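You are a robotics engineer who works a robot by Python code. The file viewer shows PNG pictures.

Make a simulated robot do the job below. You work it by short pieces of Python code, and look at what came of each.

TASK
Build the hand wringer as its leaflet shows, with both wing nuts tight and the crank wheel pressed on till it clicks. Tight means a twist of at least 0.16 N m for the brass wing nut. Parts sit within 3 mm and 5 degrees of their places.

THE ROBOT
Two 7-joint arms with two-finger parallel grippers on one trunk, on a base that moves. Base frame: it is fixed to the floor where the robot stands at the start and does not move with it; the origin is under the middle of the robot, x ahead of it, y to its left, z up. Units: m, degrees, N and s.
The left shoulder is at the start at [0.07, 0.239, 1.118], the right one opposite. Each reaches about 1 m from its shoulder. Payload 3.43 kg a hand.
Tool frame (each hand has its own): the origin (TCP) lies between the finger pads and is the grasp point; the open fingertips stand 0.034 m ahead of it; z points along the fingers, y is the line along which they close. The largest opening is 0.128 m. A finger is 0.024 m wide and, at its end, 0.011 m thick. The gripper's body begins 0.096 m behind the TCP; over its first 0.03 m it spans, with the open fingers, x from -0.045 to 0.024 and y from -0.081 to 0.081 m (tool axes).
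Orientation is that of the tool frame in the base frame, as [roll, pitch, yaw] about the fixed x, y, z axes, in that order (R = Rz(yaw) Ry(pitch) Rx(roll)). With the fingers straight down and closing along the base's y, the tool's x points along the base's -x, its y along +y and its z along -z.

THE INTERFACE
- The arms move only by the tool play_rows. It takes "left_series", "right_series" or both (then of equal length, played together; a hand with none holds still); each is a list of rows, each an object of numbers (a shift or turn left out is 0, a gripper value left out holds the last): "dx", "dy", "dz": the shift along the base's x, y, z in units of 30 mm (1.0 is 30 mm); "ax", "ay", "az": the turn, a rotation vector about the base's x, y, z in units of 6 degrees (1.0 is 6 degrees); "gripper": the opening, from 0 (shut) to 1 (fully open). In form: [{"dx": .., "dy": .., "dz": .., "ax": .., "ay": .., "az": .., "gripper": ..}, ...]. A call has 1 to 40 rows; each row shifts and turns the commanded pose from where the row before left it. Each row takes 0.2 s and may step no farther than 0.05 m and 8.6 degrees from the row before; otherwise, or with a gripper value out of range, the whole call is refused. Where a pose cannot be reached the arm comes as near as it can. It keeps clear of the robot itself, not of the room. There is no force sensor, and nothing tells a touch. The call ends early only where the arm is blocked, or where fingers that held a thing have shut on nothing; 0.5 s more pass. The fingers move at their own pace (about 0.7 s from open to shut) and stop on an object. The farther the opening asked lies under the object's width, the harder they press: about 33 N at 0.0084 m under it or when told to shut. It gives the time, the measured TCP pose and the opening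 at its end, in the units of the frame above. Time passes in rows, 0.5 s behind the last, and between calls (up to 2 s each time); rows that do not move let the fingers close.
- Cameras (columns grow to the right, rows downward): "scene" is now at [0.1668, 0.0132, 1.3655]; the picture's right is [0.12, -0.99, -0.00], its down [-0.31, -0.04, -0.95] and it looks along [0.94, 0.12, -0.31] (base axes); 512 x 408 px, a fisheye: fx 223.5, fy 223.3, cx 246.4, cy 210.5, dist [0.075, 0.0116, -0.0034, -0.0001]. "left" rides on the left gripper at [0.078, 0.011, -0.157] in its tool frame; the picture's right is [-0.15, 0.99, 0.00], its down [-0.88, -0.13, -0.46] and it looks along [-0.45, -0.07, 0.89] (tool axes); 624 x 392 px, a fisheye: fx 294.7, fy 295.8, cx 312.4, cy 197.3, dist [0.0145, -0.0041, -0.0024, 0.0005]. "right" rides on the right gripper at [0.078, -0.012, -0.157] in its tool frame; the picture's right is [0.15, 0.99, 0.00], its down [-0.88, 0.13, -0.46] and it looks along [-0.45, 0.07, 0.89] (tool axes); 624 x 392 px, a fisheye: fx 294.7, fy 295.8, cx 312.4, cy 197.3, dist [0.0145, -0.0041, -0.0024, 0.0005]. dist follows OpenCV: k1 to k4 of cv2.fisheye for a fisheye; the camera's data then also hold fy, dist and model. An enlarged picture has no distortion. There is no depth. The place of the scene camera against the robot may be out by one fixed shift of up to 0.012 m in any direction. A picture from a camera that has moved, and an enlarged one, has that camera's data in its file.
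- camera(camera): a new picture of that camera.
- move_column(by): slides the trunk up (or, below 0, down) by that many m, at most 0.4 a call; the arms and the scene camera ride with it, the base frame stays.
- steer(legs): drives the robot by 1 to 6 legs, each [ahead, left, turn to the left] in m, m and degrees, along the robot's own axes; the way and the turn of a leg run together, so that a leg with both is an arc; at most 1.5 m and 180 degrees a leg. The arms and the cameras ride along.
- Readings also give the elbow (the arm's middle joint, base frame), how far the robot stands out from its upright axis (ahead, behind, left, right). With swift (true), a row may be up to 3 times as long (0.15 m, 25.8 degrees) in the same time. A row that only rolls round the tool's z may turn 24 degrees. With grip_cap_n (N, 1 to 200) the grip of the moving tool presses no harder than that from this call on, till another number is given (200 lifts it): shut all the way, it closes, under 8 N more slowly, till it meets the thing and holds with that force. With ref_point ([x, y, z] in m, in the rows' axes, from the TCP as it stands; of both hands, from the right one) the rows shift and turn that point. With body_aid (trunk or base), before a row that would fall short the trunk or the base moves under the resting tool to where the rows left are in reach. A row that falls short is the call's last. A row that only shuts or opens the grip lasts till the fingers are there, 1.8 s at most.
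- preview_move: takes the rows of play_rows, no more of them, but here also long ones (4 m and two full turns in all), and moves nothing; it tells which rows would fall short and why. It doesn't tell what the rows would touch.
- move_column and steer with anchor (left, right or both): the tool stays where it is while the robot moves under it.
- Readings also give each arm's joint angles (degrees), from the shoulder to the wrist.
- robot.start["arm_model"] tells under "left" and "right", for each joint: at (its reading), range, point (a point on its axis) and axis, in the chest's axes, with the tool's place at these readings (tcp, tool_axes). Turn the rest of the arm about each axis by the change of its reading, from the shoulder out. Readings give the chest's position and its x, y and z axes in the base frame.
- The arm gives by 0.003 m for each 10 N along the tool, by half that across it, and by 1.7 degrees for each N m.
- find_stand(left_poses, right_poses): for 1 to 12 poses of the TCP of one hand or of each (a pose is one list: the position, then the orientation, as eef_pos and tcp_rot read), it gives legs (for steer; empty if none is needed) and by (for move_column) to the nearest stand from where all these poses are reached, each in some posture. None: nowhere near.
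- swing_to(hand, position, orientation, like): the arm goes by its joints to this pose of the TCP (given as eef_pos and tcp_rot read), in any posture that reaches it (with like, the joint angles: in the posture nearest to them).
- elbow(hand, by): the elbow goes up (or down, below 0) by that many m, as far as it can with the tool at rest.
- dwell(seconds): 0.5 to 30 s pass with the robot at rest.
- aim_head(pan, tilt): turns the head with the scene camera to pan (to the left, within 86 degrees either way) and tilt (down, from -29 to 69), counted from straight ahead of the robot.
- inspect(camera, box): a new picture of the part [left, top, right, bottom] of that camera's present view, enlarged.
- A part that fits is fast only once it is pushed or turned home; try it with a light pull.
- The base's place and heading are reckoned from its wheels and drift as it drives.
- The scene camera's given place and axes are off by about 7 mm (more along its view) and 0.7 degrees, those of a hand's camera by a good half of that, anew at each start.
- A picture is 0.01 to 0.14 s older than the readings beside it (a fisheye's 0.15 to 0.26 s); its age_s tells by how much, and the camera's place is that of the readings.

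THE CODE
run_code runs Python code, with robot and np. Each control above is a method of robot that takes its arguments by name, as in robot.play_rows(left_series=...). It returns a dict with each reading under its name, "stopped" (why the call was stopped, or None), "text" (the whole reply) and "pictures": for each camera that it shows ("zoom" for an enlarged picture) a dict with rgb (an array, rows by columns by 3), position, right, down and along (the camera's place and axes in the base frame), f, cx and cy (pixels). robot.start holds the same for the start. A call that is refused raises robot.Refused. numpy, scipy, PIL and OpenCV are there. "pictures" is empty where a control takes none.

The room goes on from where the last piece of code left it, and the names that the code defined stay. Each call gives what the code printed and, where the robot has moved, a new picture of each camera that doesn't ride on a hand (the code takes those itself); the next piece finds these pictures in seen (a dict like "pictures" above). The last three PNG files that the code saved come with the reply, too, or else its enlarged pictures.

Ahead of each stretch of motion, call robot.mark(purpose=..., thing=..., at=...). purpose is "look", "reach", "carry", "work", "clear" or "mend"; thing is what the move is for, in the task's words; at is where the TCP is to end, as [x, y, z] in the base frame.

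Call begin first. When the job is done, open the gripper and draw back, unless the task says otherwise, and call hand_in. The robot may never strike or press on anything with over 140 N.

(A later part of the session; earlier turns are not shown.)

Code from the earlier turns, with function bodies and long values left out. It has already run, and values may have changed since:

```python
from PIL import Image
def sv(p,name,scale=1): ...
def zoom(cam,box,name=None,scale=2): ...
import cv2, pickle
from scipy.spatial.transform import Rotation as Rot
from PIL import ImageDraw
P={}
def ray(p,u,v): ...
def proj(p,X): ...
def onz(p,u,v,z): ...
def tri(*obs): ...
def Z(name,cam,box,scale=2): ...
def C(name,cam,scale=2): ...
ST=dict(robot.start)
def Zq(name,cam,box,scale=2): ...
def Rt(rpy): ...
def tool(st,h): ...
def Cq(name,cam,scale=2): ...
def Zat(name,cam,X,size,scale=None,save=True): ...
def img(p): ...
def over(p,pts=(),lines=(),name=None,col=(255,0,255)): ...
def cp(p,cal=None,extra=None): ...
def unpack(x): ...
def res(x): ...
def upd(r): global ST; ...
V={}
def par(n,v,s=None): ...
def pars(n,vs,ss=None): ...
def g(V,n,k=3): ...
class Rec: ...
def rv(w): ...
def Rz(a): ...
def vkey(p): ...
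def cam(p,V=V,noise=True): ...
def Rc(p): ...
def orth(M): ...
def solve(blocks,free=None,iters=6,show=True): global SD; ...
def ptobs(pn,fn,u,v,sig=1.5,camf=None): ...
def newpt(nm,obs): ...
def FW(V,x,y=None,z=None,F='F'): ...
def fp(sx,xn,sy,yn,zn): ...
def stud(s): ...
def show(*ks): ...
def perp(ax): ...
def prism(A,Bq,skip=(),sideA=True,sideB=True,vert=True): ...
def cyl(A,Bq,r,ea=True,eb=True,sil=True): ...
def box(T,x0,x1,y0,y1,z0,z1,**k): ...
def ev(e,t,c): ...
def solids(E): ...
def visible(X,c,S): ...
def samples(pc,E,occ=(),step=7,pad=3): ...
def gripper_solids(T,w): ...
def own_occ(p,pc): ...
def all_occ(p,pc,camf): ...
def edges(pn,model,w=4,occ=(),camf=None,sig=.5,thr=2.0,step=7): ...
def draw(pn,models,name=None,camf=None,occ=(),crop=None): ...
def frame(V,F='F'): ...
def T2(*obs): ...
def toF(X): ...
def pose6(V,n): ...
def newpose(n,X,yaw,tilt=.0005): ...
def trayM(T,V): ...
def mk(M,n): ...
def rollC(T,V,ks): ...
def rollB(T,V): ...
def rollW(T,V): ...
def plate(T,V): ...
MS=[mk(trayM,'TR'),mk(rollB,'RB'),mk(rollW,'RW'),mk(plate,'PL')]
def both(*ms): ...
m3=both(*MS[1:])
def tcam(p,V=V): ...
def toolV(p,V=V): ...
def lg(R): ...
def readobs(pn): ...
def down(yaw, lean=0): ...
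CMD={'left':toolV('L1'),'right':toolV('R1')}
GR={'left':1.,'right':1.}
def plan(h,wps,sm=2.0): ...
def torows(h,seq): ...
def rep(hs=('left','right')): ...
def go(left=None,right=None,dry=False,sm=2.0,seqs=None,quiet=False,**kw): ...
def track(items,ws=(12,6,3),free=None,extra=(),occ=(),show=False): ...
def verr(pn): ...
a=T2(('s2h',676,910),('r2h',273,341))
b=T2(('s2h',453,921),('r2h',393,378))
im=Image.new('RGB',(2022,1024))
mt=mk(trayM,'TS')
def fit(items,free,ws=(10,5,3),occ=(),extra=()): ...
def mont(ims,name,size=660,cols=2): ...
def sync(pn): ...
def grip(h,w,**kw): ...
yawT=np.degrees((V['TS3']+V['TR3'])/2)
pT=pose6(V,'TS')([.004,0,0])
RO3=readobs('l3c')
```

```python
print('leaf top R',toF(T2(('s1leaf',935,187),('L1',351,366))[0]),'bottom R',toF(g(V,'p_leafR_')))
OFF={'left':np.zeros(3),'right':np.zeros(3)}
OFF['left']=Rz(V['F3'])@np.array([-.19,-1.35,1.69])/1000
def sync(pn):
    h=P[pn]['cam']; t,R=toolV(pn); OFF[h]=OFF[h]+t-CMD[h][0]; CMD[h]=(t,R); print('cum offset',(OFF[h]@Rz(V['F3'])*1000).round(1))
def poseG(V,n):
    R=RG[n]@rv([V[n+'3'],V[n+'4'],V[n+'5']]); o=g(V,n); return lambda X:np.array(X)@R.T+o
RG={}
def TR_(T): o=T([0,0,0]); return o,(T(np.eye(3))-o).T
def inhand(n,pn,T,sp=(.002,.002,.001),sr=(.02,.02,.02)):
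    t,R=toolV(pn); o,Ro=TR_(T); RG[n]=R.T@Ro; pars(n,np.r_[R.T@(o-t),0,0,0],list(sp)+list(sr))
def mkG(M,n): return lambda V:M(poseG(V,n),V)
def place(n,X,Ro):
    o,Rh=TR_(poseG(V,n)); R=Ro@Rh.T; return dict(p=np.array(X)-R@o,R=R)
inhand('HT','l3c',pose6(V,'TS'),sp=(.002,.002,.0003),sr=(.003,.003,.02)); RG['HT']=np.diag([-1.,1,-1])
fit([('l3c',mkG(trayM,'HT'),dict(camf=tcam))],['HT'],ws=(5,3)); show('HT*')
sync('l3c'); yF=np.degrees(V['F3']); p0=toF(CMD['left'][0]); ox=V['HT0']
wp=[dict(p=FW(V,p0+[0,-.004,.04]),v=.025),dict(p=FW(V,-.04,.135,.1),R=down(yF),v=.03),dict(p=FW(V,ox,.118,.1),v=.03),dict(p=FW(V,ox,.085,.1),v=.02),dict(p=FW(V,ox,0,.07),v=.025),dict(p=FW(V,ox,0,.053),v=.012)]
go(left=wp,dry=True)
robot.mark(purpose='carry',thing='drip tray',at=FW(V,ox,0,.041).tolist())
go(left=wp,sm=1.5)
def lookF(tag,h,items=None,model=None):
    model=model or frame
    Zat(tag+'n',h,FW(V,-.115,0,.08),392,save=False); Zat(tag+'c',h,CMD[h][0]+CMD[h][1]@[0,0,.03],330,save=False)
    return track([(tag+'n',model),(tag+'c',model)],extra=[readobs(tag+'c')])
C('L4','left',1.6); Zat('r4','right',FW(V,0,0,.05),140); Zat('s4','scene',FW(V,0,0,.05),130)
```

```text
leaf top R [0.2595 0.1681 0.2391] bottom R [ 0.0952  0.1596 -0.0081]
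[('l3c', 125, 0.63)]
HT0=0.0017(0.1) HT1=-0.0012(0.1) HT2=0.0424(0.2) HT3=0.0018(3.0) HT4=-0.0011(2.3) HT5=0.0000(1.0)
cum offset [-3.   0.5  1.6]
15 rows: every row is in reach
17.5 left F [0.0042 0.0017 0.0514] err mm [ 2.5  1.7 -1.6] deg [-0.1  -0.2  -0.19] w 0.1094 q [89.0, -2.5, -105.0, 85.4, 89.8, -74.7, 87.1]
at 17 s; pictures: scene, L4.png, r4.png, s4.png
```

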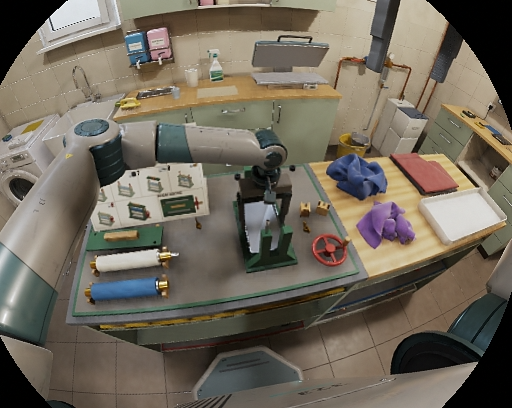

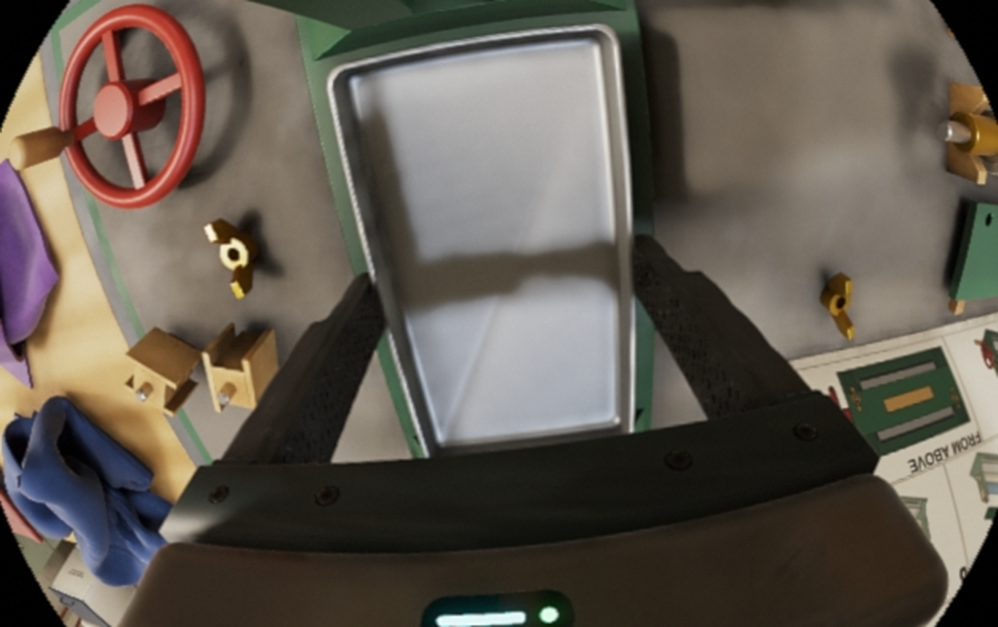

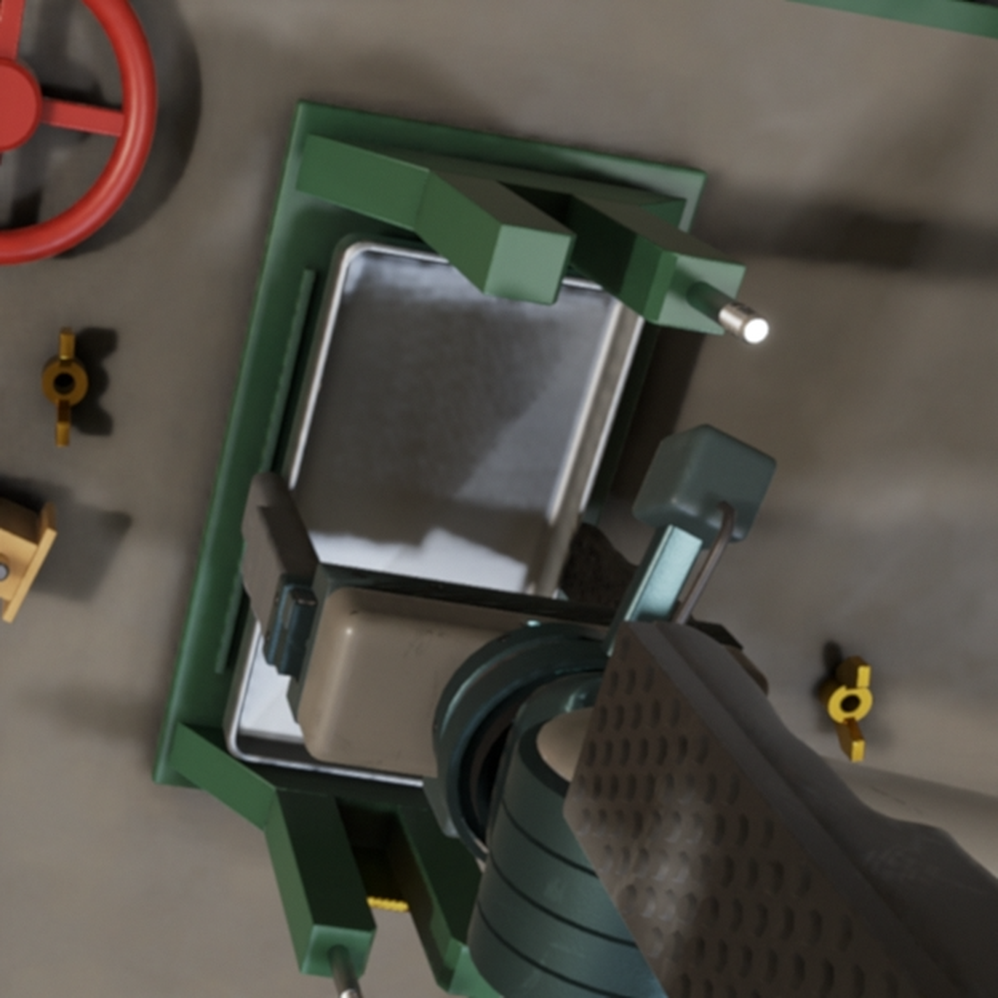

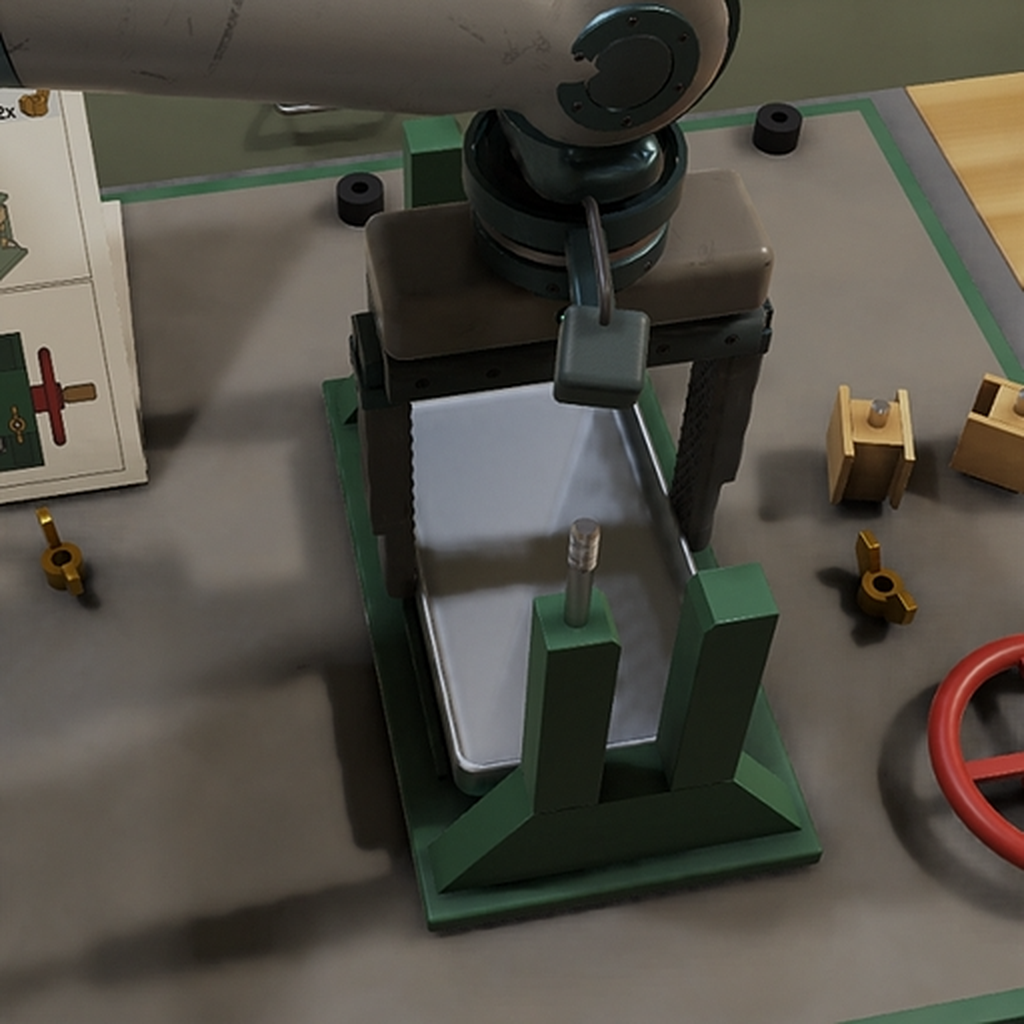

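```python
def heldT(V,n,pn):
    t,R=toolV(pn,V); T=poseG(V,n); return lambda X:T(X)@R.T+t
def mkH(M,n,pn): return lambda V:M(heldT(V,n,pn),V)
def inF(T):
    o,R=TR_(T); return (toF(o)*1000).round(2),Rot.from_matrix(Rz(-V['F3'])@R).as_euler('xyz',degrees=True).round(2)
Zat('l4a','left',FW(V,-.1,0,0),260,save=False); Zat('l4c','left',FW(V,0,0,0),392,save=False)
oc=mkH(trayM,'HT','L4')(V)
ex=[readobs('L4'),readobs('r4'),ptobs('L4','p_nutR_',233.5,254.5,1),ptobs('L4','p_nutL_',840.5,301.5,1)]
track([('l4a',frame),('l4c',frame),('r4',frame),('s4',frame)],extra=ex,occ=oc,ws=(6,3,2.5)); verr('L4')
fit([('l4c',mkG(trayM,'HT'),dict(camf=tcam))],['HT'],ws=(4,3)); show('HT*'); print(inF(heldT(V,'HT','L4')))
newpose('TU',TR_(heldT(V,'HT','L4'))[0],yF,tilt=.003); mt=mk(trayM,'TU'); fit([('l4c',mt),('r4',mt),('s4',mt)],['TU'],ws=(3,2.5),occ=frame(V)); print(inF(pose6(V,'TU')))
draw('l4c',[frame,mt],'a.png')
```

```text
[('l4a', 200, 0.53), ('l4c', 161, 0.4), ('r4', 328, 0.5), ('s4', 222, 0.36)]
L4 tool F [0.0046 0.0009 0.053 ] vis-cmd mm [2.83 0.94 0.04] deg [-0.31  0.02 -0.21]
[('l4c', 96, 0.59)]
HT0=0.0014(0.1) HT1=-0.0012(0.1) HT2=0.0418(0.2) HT3=0.0011(3.0) HT4=-0.0025(2.6) HT5=0.0022(1.5)
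(array([ 3.09, -0.47, 11.29]), array([-0.25, -0.12, -0.09]))
[('l4c', 96, 0.46), ('r4', 75, 2.94), ('s4', 37, 1.54)]
(array([ 3.05, -0.37, 10.9 ]), array([-0.2 , -0.03, -0.2 ]))
at 17 s; pictures: a.png
```

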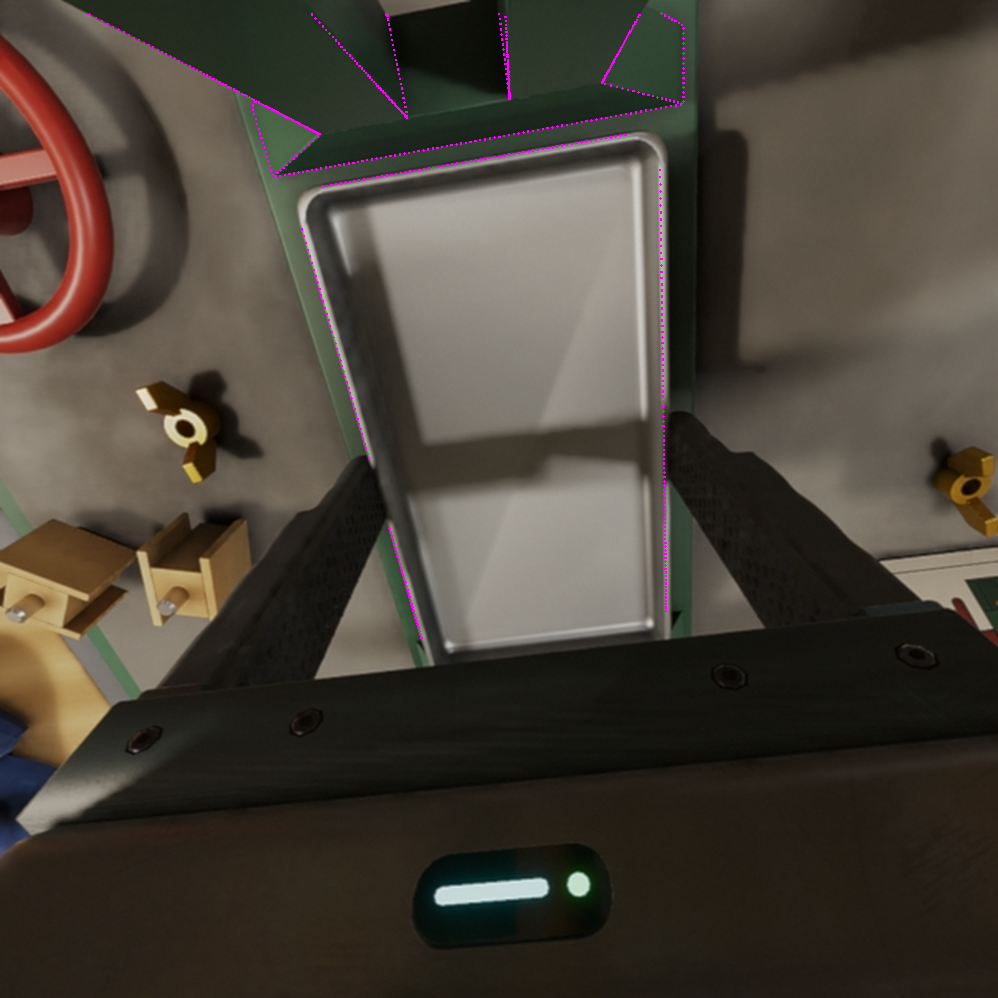

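```python
sync('L4'); RF=lambda v:Rz(V['F3'])@np.array(v,float)
p0=CMD['left'][0]; e=p0+RF([-.003,0,-.012])
robot.mark(purpose='carry',thing='drip tray',at=e.tolist())
go(left=[dict(p=p0+RF([-.003,0,-.005]),v=.004),dict(p=e,v=.004)],sm=1)
Zat('l5a','left',FW(V,-.1,0,0),260,save=False); Zat('l5c','left',FW(V,0,0,0),392,save=False); Zat('r5','right',FW(V,0,0,.05),140,save=False); Zat('s5','scene',FW(V,-.05,0.02,.0),70,save=False)
oc=mkH(trayM,'HT','l5c')(V)
track([('l5a',frame),('l5c',frame),('r5',frame),('s5',frame)],extra=[readobs('l5c'),readobs('r5')],occ=oc,ws=(6,3,2.5)); verr('l5c'); print(inF(heldT(V,'HT','l5c')))
ideal=lambda V:trayM(lambda X:FW(V,X),V)
draw('l5c',[frame,ideal],'a.png');draw('s5',[frame,ideal],'b.png');draw('r5',[frame,ideal],'c.png')
```

```text
cum offset [-0.2  1.4  1.6]
18.8 left F [0.0006 0.0007 0.0438] err mm [-0.9 -0.2  2.8] deg [ 0.31 -0.22 -0.08] w 0.1094 q [88.2, -2.7, -105.5, 85.5, 89.0, -74.5, 87.6]
[('l5a', 261, 0.46), ('l5c', 196, 0.41), ('r5', 348, 0.54), ('s5', 301, 0.41)]
l5c tool F [-0.0005  0.0007  0.042 ] vis-cmd mm [-2.03 -0.23  1.01] deg [ 0.18 -0.02 -0.05]
(array([-1.93, -0.57,  0.29]), array([-0.07, -0.14, -0.13]))
at 19 s; pictures: scene, a.png, b.png, c.png
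```

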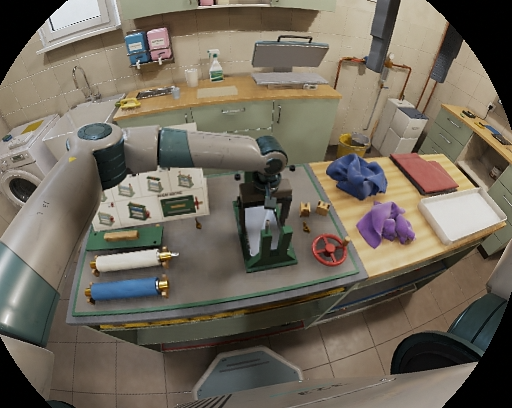

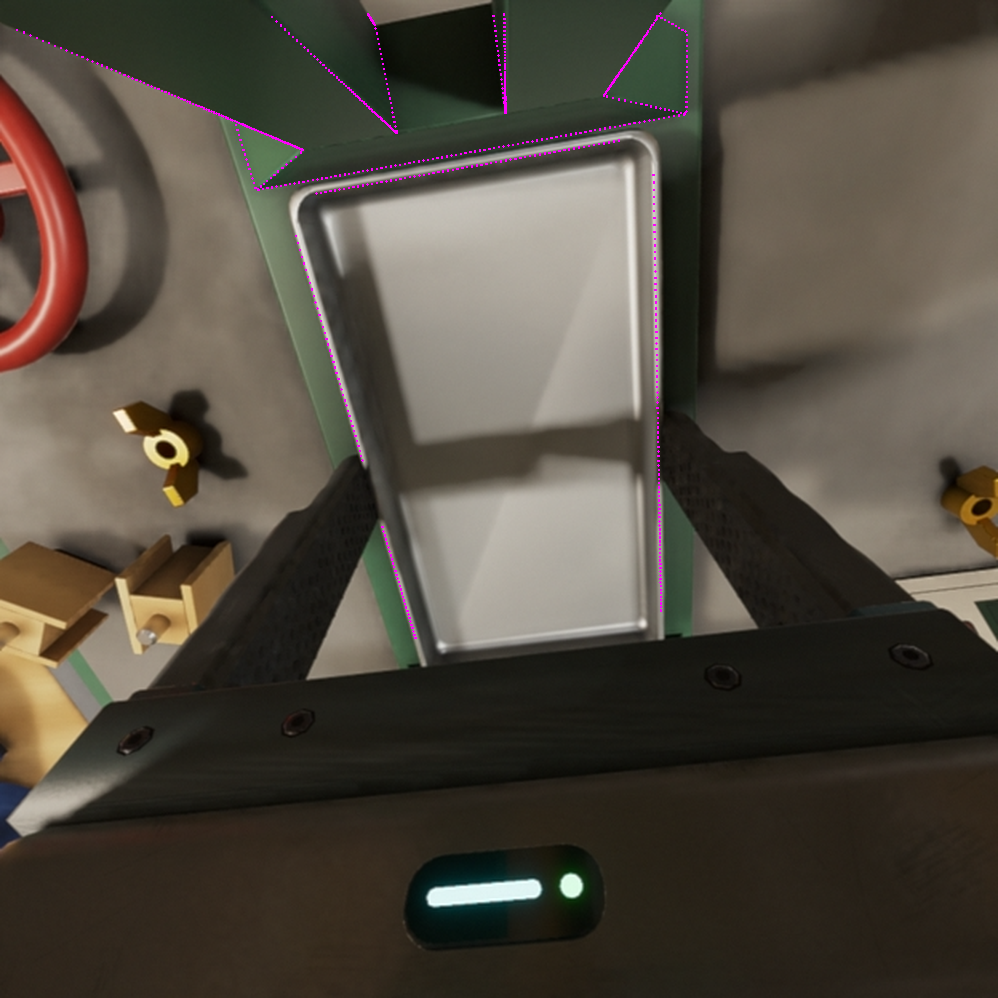

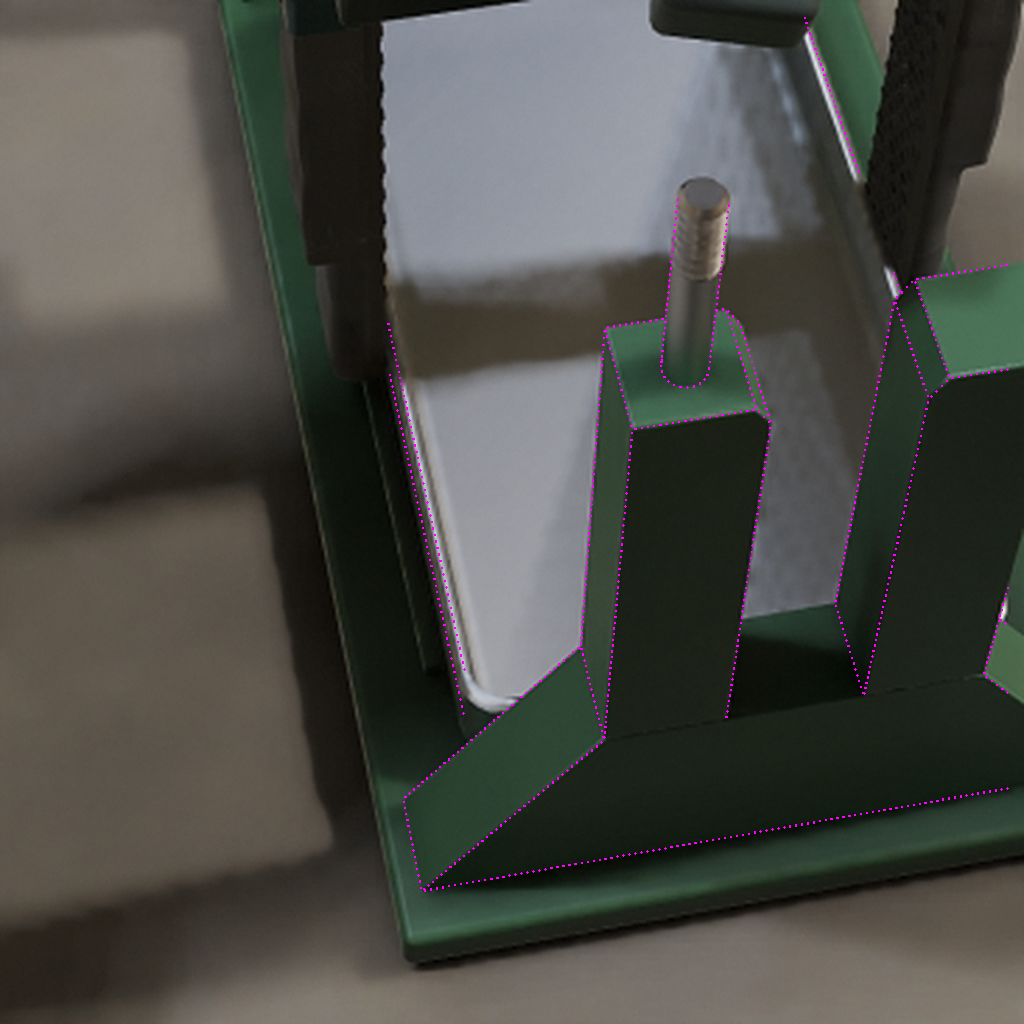

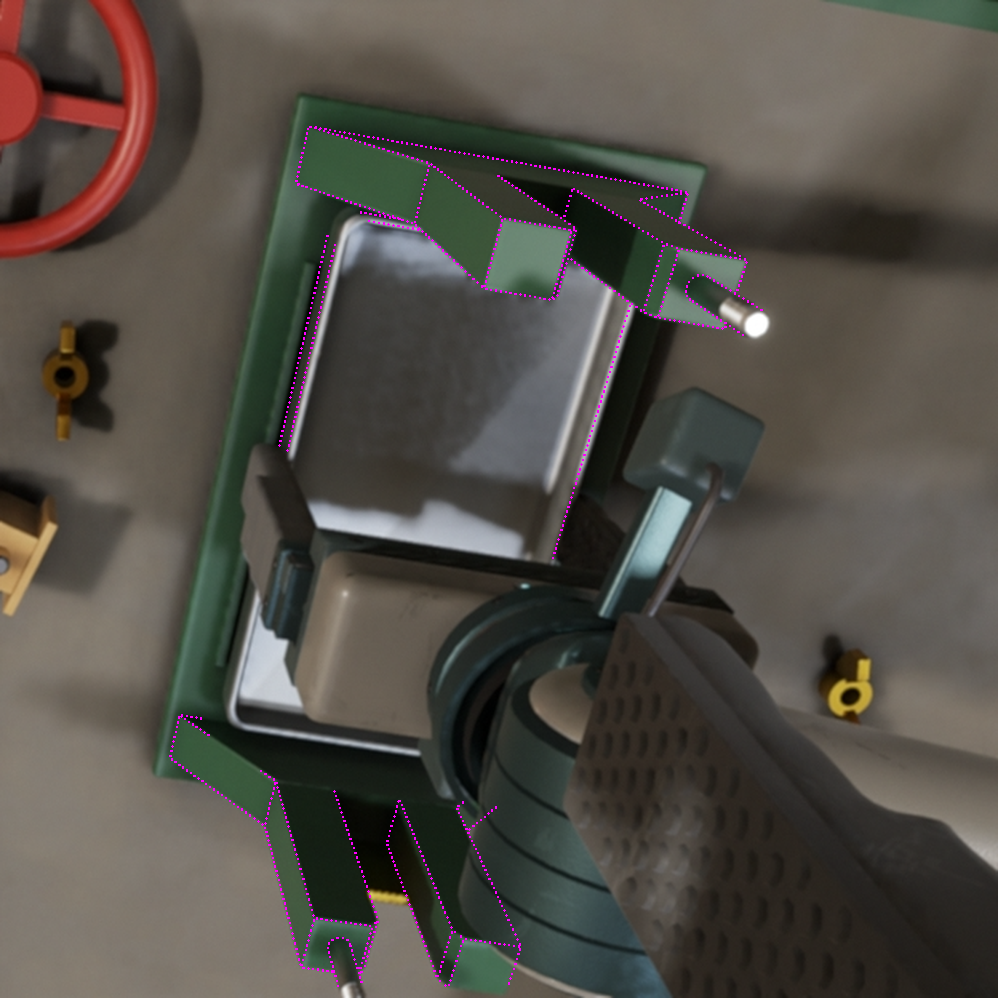

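```python
def ortho(pn,z,x0,x1,y0,y1,res=.0001,T=None):
    # top view of the plane z (frame axes): x up, y left
    pc=dict(cam(pn)); pc['s']=1; xs=np.arange(x1,x0,-res); ys=np.arange(y1,y0,-res); Xg,Yg=np.meshgrid(xs,ys,indexing='ij')
    X=np.stack([Xg.ravel(),Yg.ravel(),np.full(Xg.size,z)],1); q=proj(pc,T(X) if T else FW(V,X)).reshape(*Xg.shape,2).astype(np.float32)
    return Image.fromarray(cv2.remap(pc['rgb'].astype(np.uint8),q[...,0],q[...,1],cv2.INTER_CUBIC))
Zat('r5b','right',FW(V,0,0,.02),104,save=False)
im=ortho('r5b',.0205,-.12,.12,-.08,.08,.0002); d=ImageDraw.Draw(im); d.rectangle([125,100,675,1100],outline=(255,0,255)); im.save('a.png')
im=ortho('l5c',.0205,-.12,.12,-.08,.08,.0002); d=ImageDraw.Draw(im); d.rectangle([125,100,675,1100],outline=(255,0,255)); im.save('b.png')
```

```text
at 19 s; pictures: a.png, b.png
```

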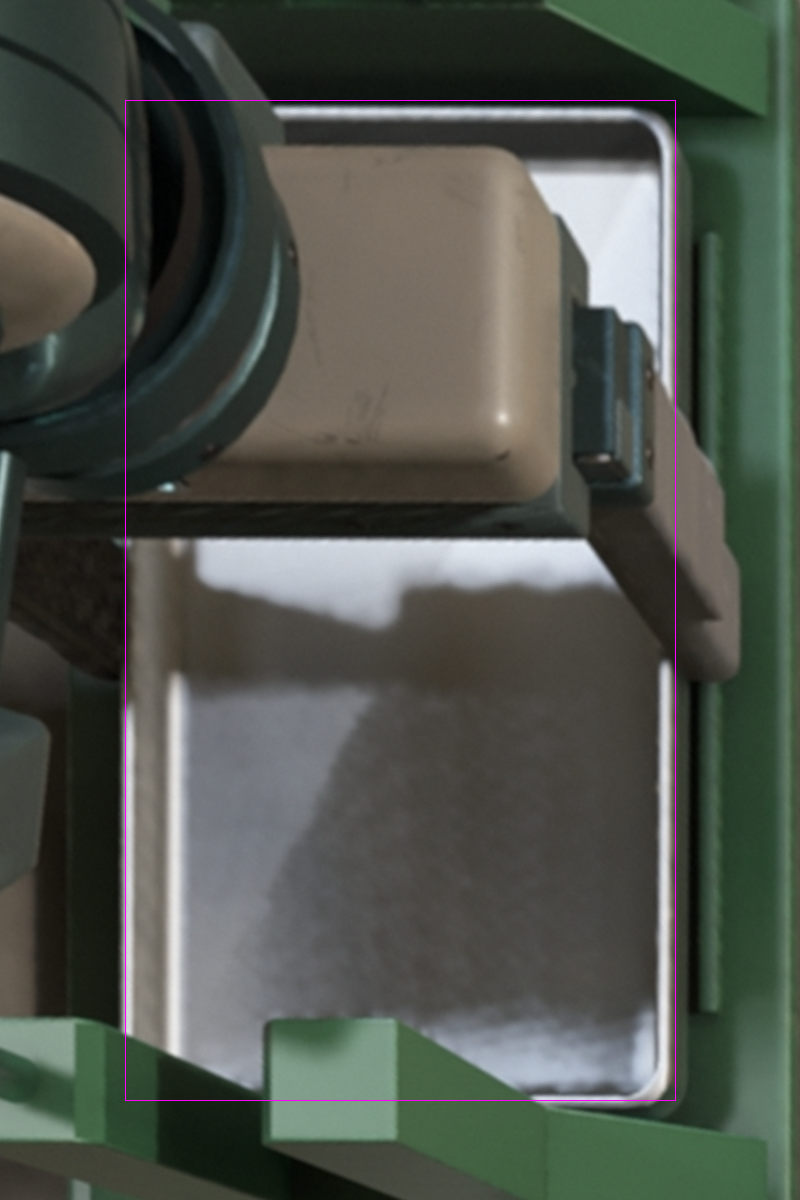

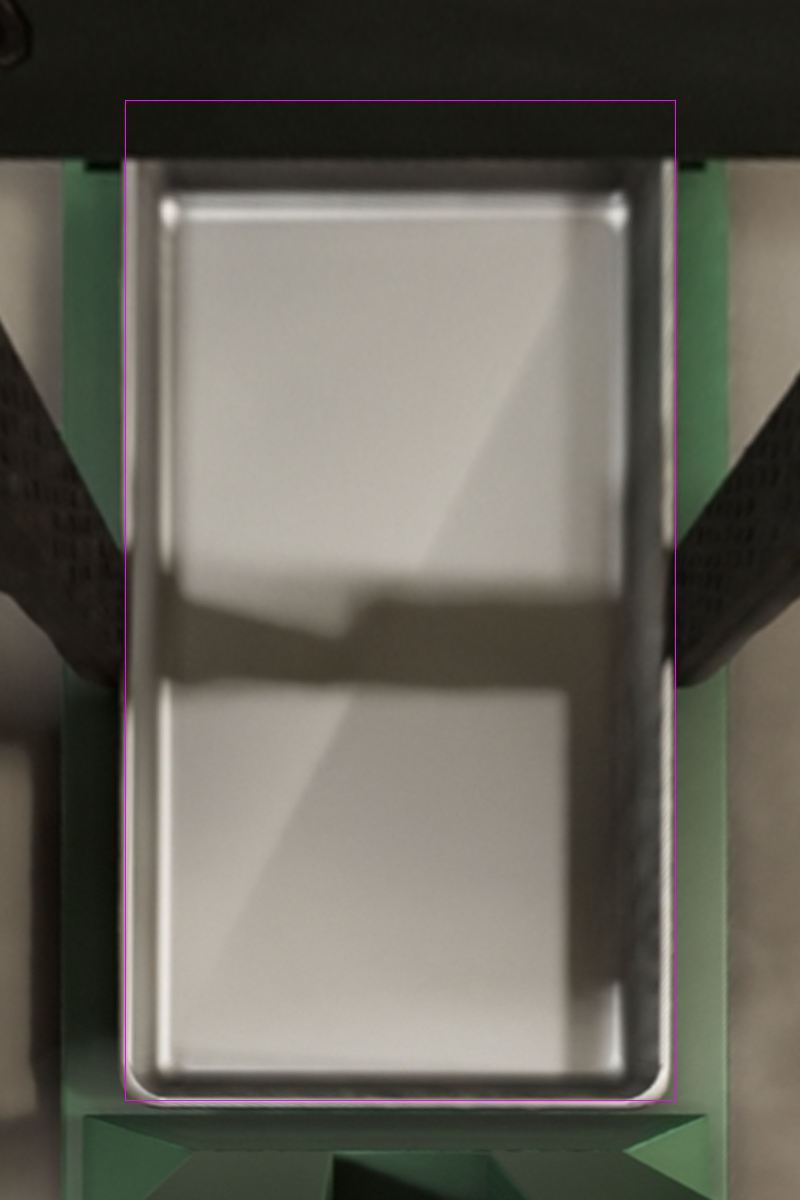

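```python
sync('l5c')
yR=np.degrees(V['RW3']); pR=pose6(V,'RW')([-.005,0,.017]); print(toF(pR))
wp=[dict(p=FW(V,0,0,.09),v=.025),dict(p=FW(V,0,.06,.125),R=down(yF+20)),dict(p=pR+[0,0,.075],R=down(yR),w=.064),dict(p=pR+[0,0,.04],v=.02)]
go(left=wp,dry=True)
robot.mark(purpose='clear',thing='drip tray',at=FW(V,0,0,.09).tolist())
grip('left',.128)
```

```text
cum offset [-2.2  1.2  2.6]
[-0.0532  0.4115  0.0298]
18 rows: every row is in reach
19.7 left F [-0.0007  0.0003  0.0392] err mm [-0.3 -0.4 -2.9] deg [ 0.23 -0.2  -0.03] w 0.1274 q [88.1, -2.8, -105.5, 85.5, 89.0, -74.4, 87.6]
at 20 s; pictures: scene
```

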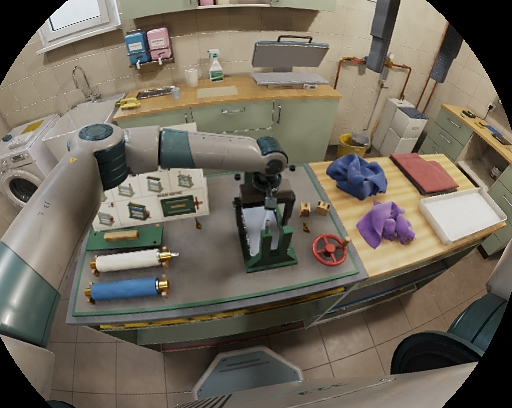

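```python
robot.mark(purpose='reach',thing='white roller',at=pR.tolist())
def desync(h): CMD[h]=(CMD[h][0]-OFF[h]+MEANOFF[h],CMD[h][1]); OFF[h]=MEANOFF[h].copy()
MEANOFF={'left':RF([-.0014,.0005,.0016]),'right':np.zeros(3)}
desync('left')
go(left=wp)
Zat('l6c','left',g(V,'RW'),392,save=False); Zat('s6','scene',g(V,'RW'),130,save=False)
track([('l6c',m3),('s6',m3)],extra=[readobs('l6c')],ws=(6,3,2.5)); verr('l6c')
Zat('r6','right',FW(V,0,0,.05),140,save=False); track([('r6',frame)],ws=(5,3))
draw('l6c',[m3],'a.png');draw('r6',[frame,ideal],'b.png')
```

```text
24.6 left F [-0.0526  0.4135  0.069 ] err mm [ 0.6  2.  -0.8] deg [0.2  0.1  0.18] w 0.0641 q [95.3, 53.3, -112.2, 122.6, 82.8, -73.3, 159.1]
[('l6c', 334, 0.37), ('s6', 301, 0.38)]
l6c tool F [-0.0543  0.4143  0.0697] vis-cmd mm [-1.06  2.78 -0.11] deg [0.11 0.07 0.13]
[('r6', 398, 0.48)]
at 25 s; pictures: scene, a.png, b.png
```

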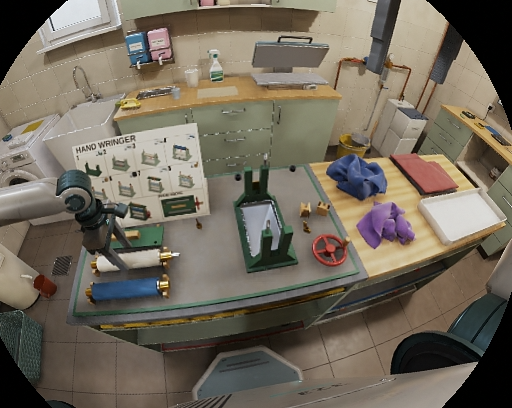

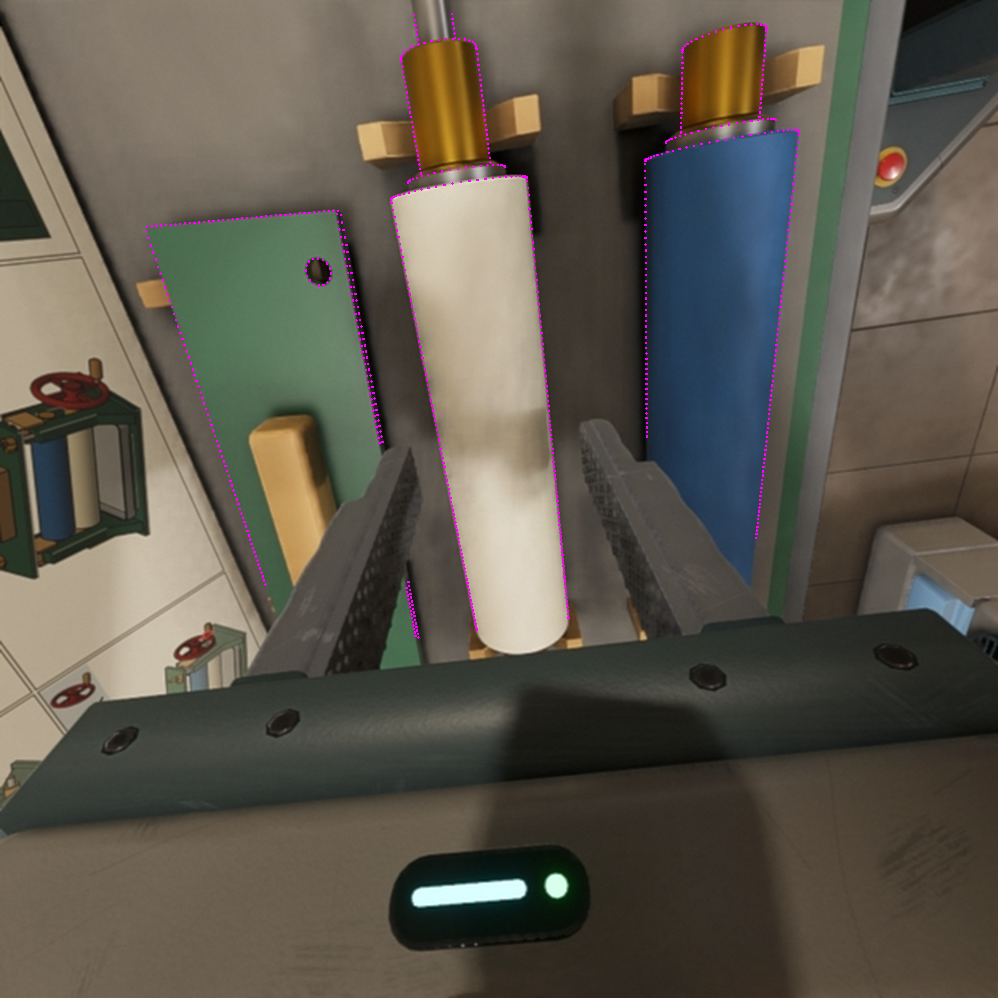

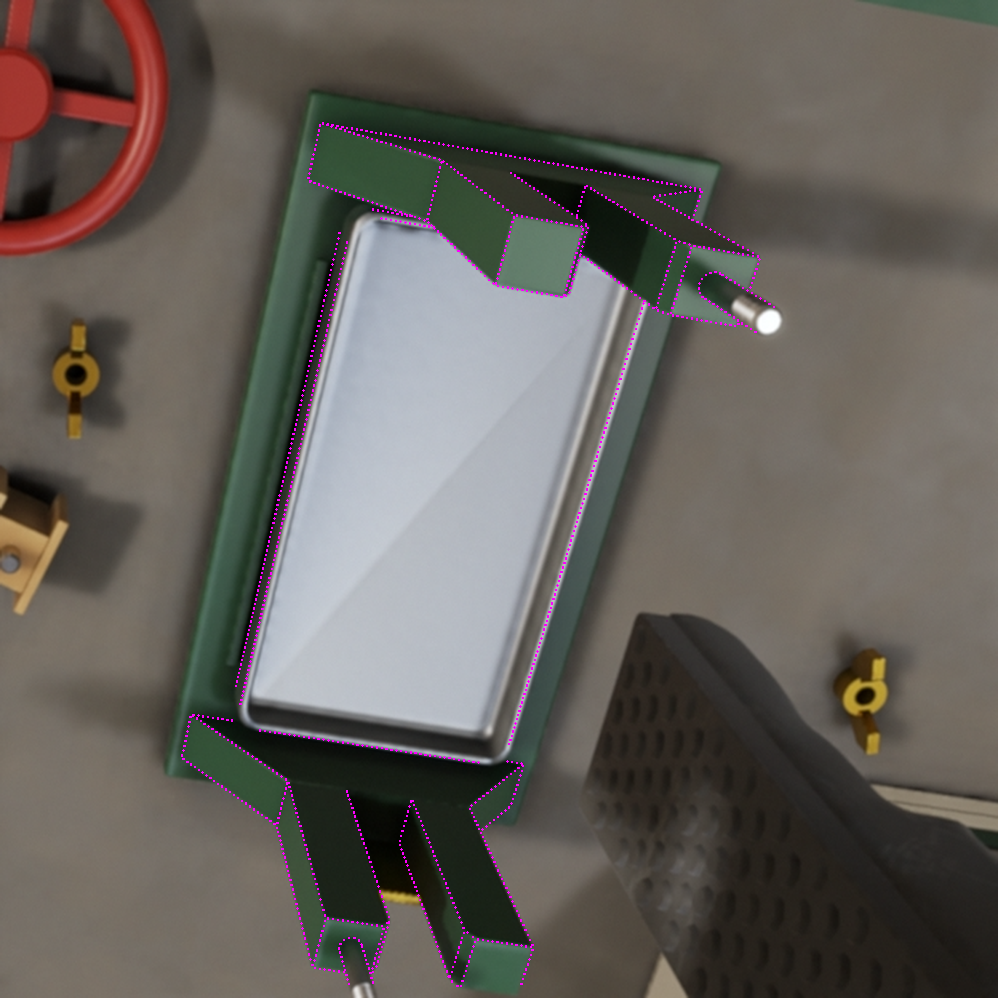

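```python
def dwell(s):
    upd(robot.dwell(seconds=s)); ST['cmd']=dict(CMD)
dwell(0.7); rep(['left'])
Zat('l7c','left',g(V,'RW'),392,save=False)
track([('l7c',m3)],extra=[readobs('l7c')],ws=(6,3,2.5)); verr('l7c');
```

```text
25.3 left F [-0.0524  0.4135  0.069 ] err mm [ 0.8  1.9 -0.8] deg [0.2  0.1  0.18] w 0.0641 q [95.3, 53.2, -112.2, 122.6, 82.7, -73.3, 159.1]
[('l7c', 332, 0.34)]
l7c tool F [-0.0536  0.4134  0.0689] vis-cmd mm [-0.35  1.88 -0.89] deg [0.07 0.06 0.13]
at 25 s; pictures: scene, 147_zoom.png
```

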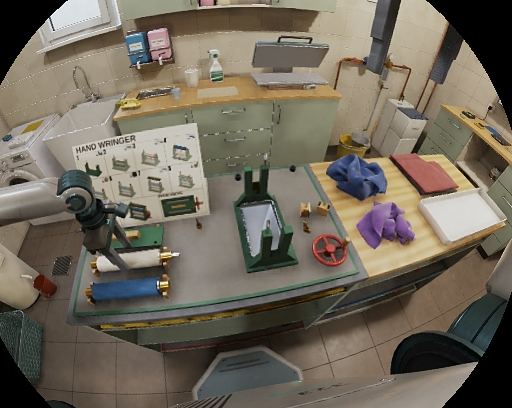

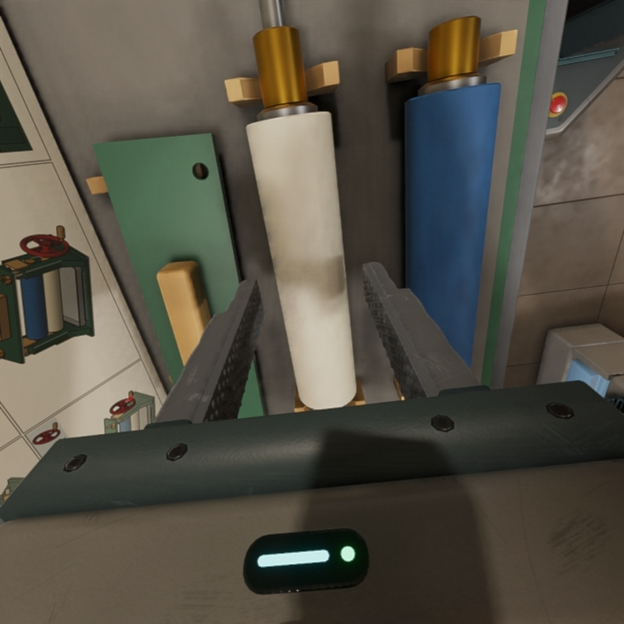

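```python
_go=go
def go(left=None,right=None,sm=2.0,hold=0,**kw):
    S={h:plan(h,w,sm) for h,w in(('left',left),('right',right)) if w}
    for h in S: S[h]=S[h]+[S[h][-1]]*hold
    return _go(seqs=S,**kw)
sync('l7c')
robot.mark(purpose='reach',thing='white roller',at=pR.tolist())
go(left=[dict(p=pR,R=down(yR),v=.015)],sm=1.5)
grip('left',0,grip_cap_n=200)
Zat('l8c','left',g(V,'RW'),392,save=False)
mBP=both(MS[1],MS[3])
track([('l8c',mBP)],extra=[readobs('l8c')],ws=(6,3,2.5),occ=MS[2](V)); verr('l8c')
inhand('HW','l8c',pose6(V,'RW')); fit([('l8c',mkG(rollW,'HW'),dict(camf=tcam))],['HW'],ws=(5,3,2.5)); print(TR_(poseG(V,'HW')))
draw('l8c',[mBP,mkH(rollW,'HW','l8c')],'a.png')
```

```text
cum offset [-1.7  2.4  0.7]
26.7 left F [-0.0535  0.4108  0.0293] err mm [-0.2 -0.7 -0.5] deg [0.2  0.1  0.18] w 0.0641 q [90.8, 52.2, -113.1, 121.1, 78.3, -70.7, 160.1]
27.7 left F [-0.0522  0.4095  0.0307] err mm [ 1.  -2.   0.9] deg [ 0.1  -0.2   0.18] w 0.0474 q [90.9, 52.3, -113.0, 121.1, 78.0, -70.6, 160.2]
[('l8c', 212, 0.32)]
l8c tool F [-0.0535  0.4114  0.0302] vis-cmd mm [-0.22 -0.13  0.37] deg [ 0.05 -0.22  0.13]
[('l8c', 122, 0.39)]
(array([-0.0053, -0.    ,  0.0169]), array([[-1.    , -0.0019,  0.0059],
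       [-0.0019,  1.    , -0.0038],
       [-0.0058, -0.0038, -1.    ]]))
at 28 s; pictures: scene, a.png
```

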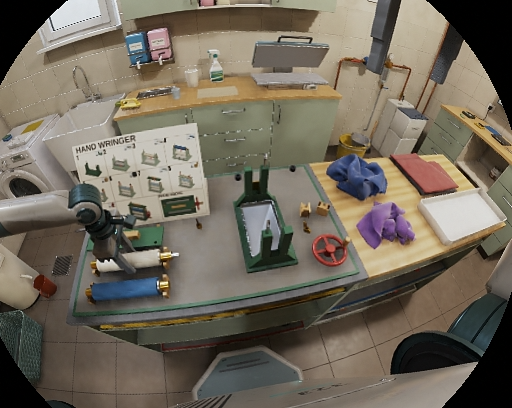

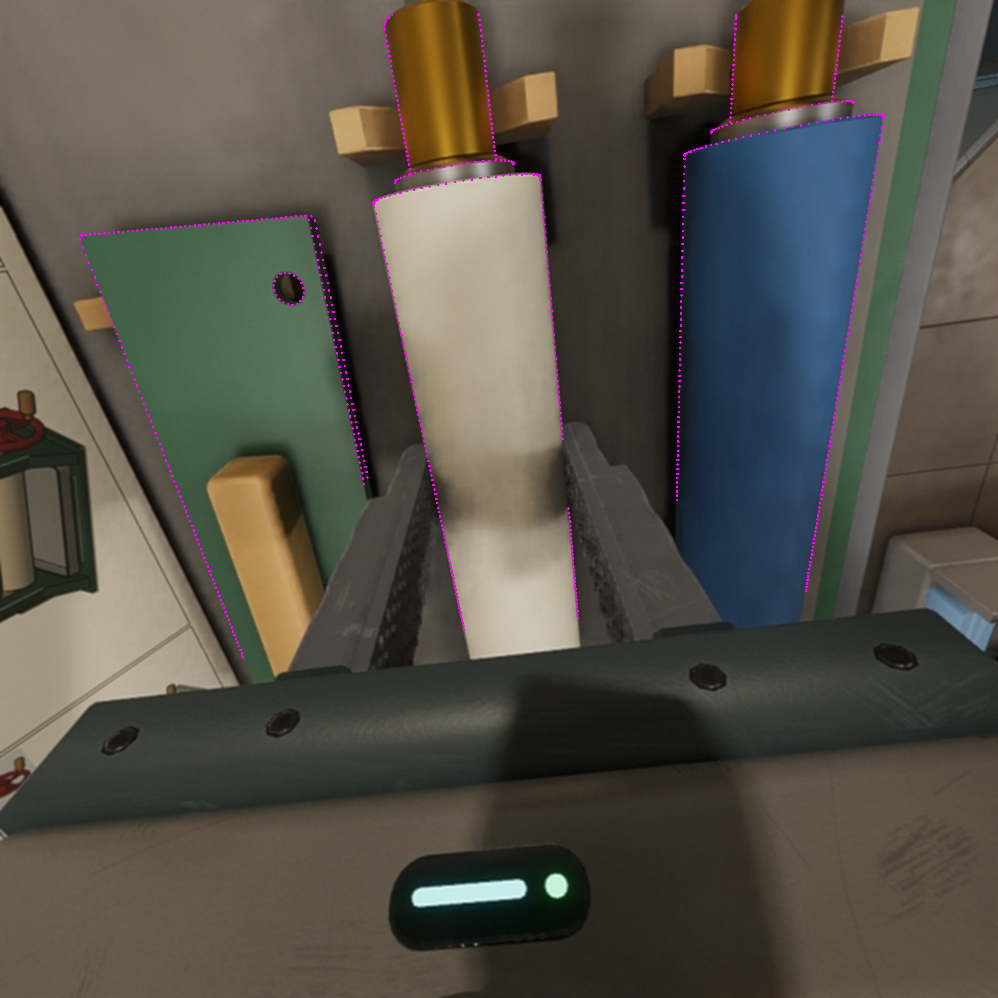

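```python
sync('l8c'); p0=CMD['left'][0]; ox=V['HW0']
wp=[dict(p=p0+[0,0,.05],v=.025),dict(p=FW(V,-.02,.16,.255),R=down(yF+18)),dict(p=FW(V,ox,0,.258),R=down(yF),v=.035),dict(T=.7),dict(p=FW(V,ox,0,.19),v=.02)]
go(left=wp,dry=True)
robot.mark(purpose='carry',thing='white roller',at=FW(V,ox,0,.079).tolist())
go(left=wp,hold=2)
def meas_roll(tag,M,H,static):
    Zat('l'+tag,'left',CMD['left'][0]+CMD['left'][1]@[.04,0,.03],392,save=False); Zat('l'+tag+'n','left',FW(V,-.115,0,.15),200,save=False)
    Zat('r'+tag,'right',FW(V,0,0,.13),170,save=False); Zat('s'+tag,'scene',FW(V,-.05,0,.1),110,save=False)
    oc=mkH(M,H,'l'+tag)(V)
    track([('l'+tag,static),('l'+tag+'n',static),('r'+tag,static),('s'+tag,static)],extra=[readobs('l'+tag),readobs('r'+tag)],occ=oc,ws=(8,4,2.5)); verr('l'+tag)
    mh=mkH(M,H,'l'+tag)
    fit([(n,mh) for n in('l'+tag,'l'+tag+'n','r'+tag,'s'+tag)],[H],ws=(6,3,2.5),occ=static(V)); print(g(V,H,6)); print('part in frame',inF(heldT(V,H,'l'+tag)))
    draw('l'+tag,[static,mh],'a.png');draw('r'+tag,[static,mh],'b.png');draw('s'+tag,[static,mh],'c.png')
frameT=lambda V:frame(V)+box(lambda X:FW(V,X),-.102,.1,-.056,.056,0,.022)[-1:]
meas_roll('9',rollW,'HW',frameT)
```

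```text
cum offset [-2.   2.2  1.1]
22 rows: every row is in reach
33.3 left F [-0.0063 -0.0009  0.1894] err mm [-0.9 -0.9 -0.6] deg [ 0.2   0.3  -0.29] w 0.0474 q [100.3, -1.4, -97.5, 88.6, 100.7, -82.8, 87.5]
[('l9', 70, 0.65), ('l9n', 116, 0.74), ('r9', 150, 0.59), ('s9', 261, 0.3)]
l9 tool F [-0.0046  0.0013  0.1897] vis-cmd mm [ 0.75  1.27 -0.3 ] deg [ 0.29  0.33 -0.33]
[('l9', 126, 0.79), ('l9n', 193, 0.49), ('r9', 79, 1.5), ('s9', 103, 2.0)]
[-0.0057 -0.0002  0.015   0.     -0.0153 -0.0014]
part in frame (array([  1.01,   1.14, 174.66]), array([ 0.51, -0.51, -0.55]))
at 33 s; pictures: scene, a.png, b.png, c.png
```

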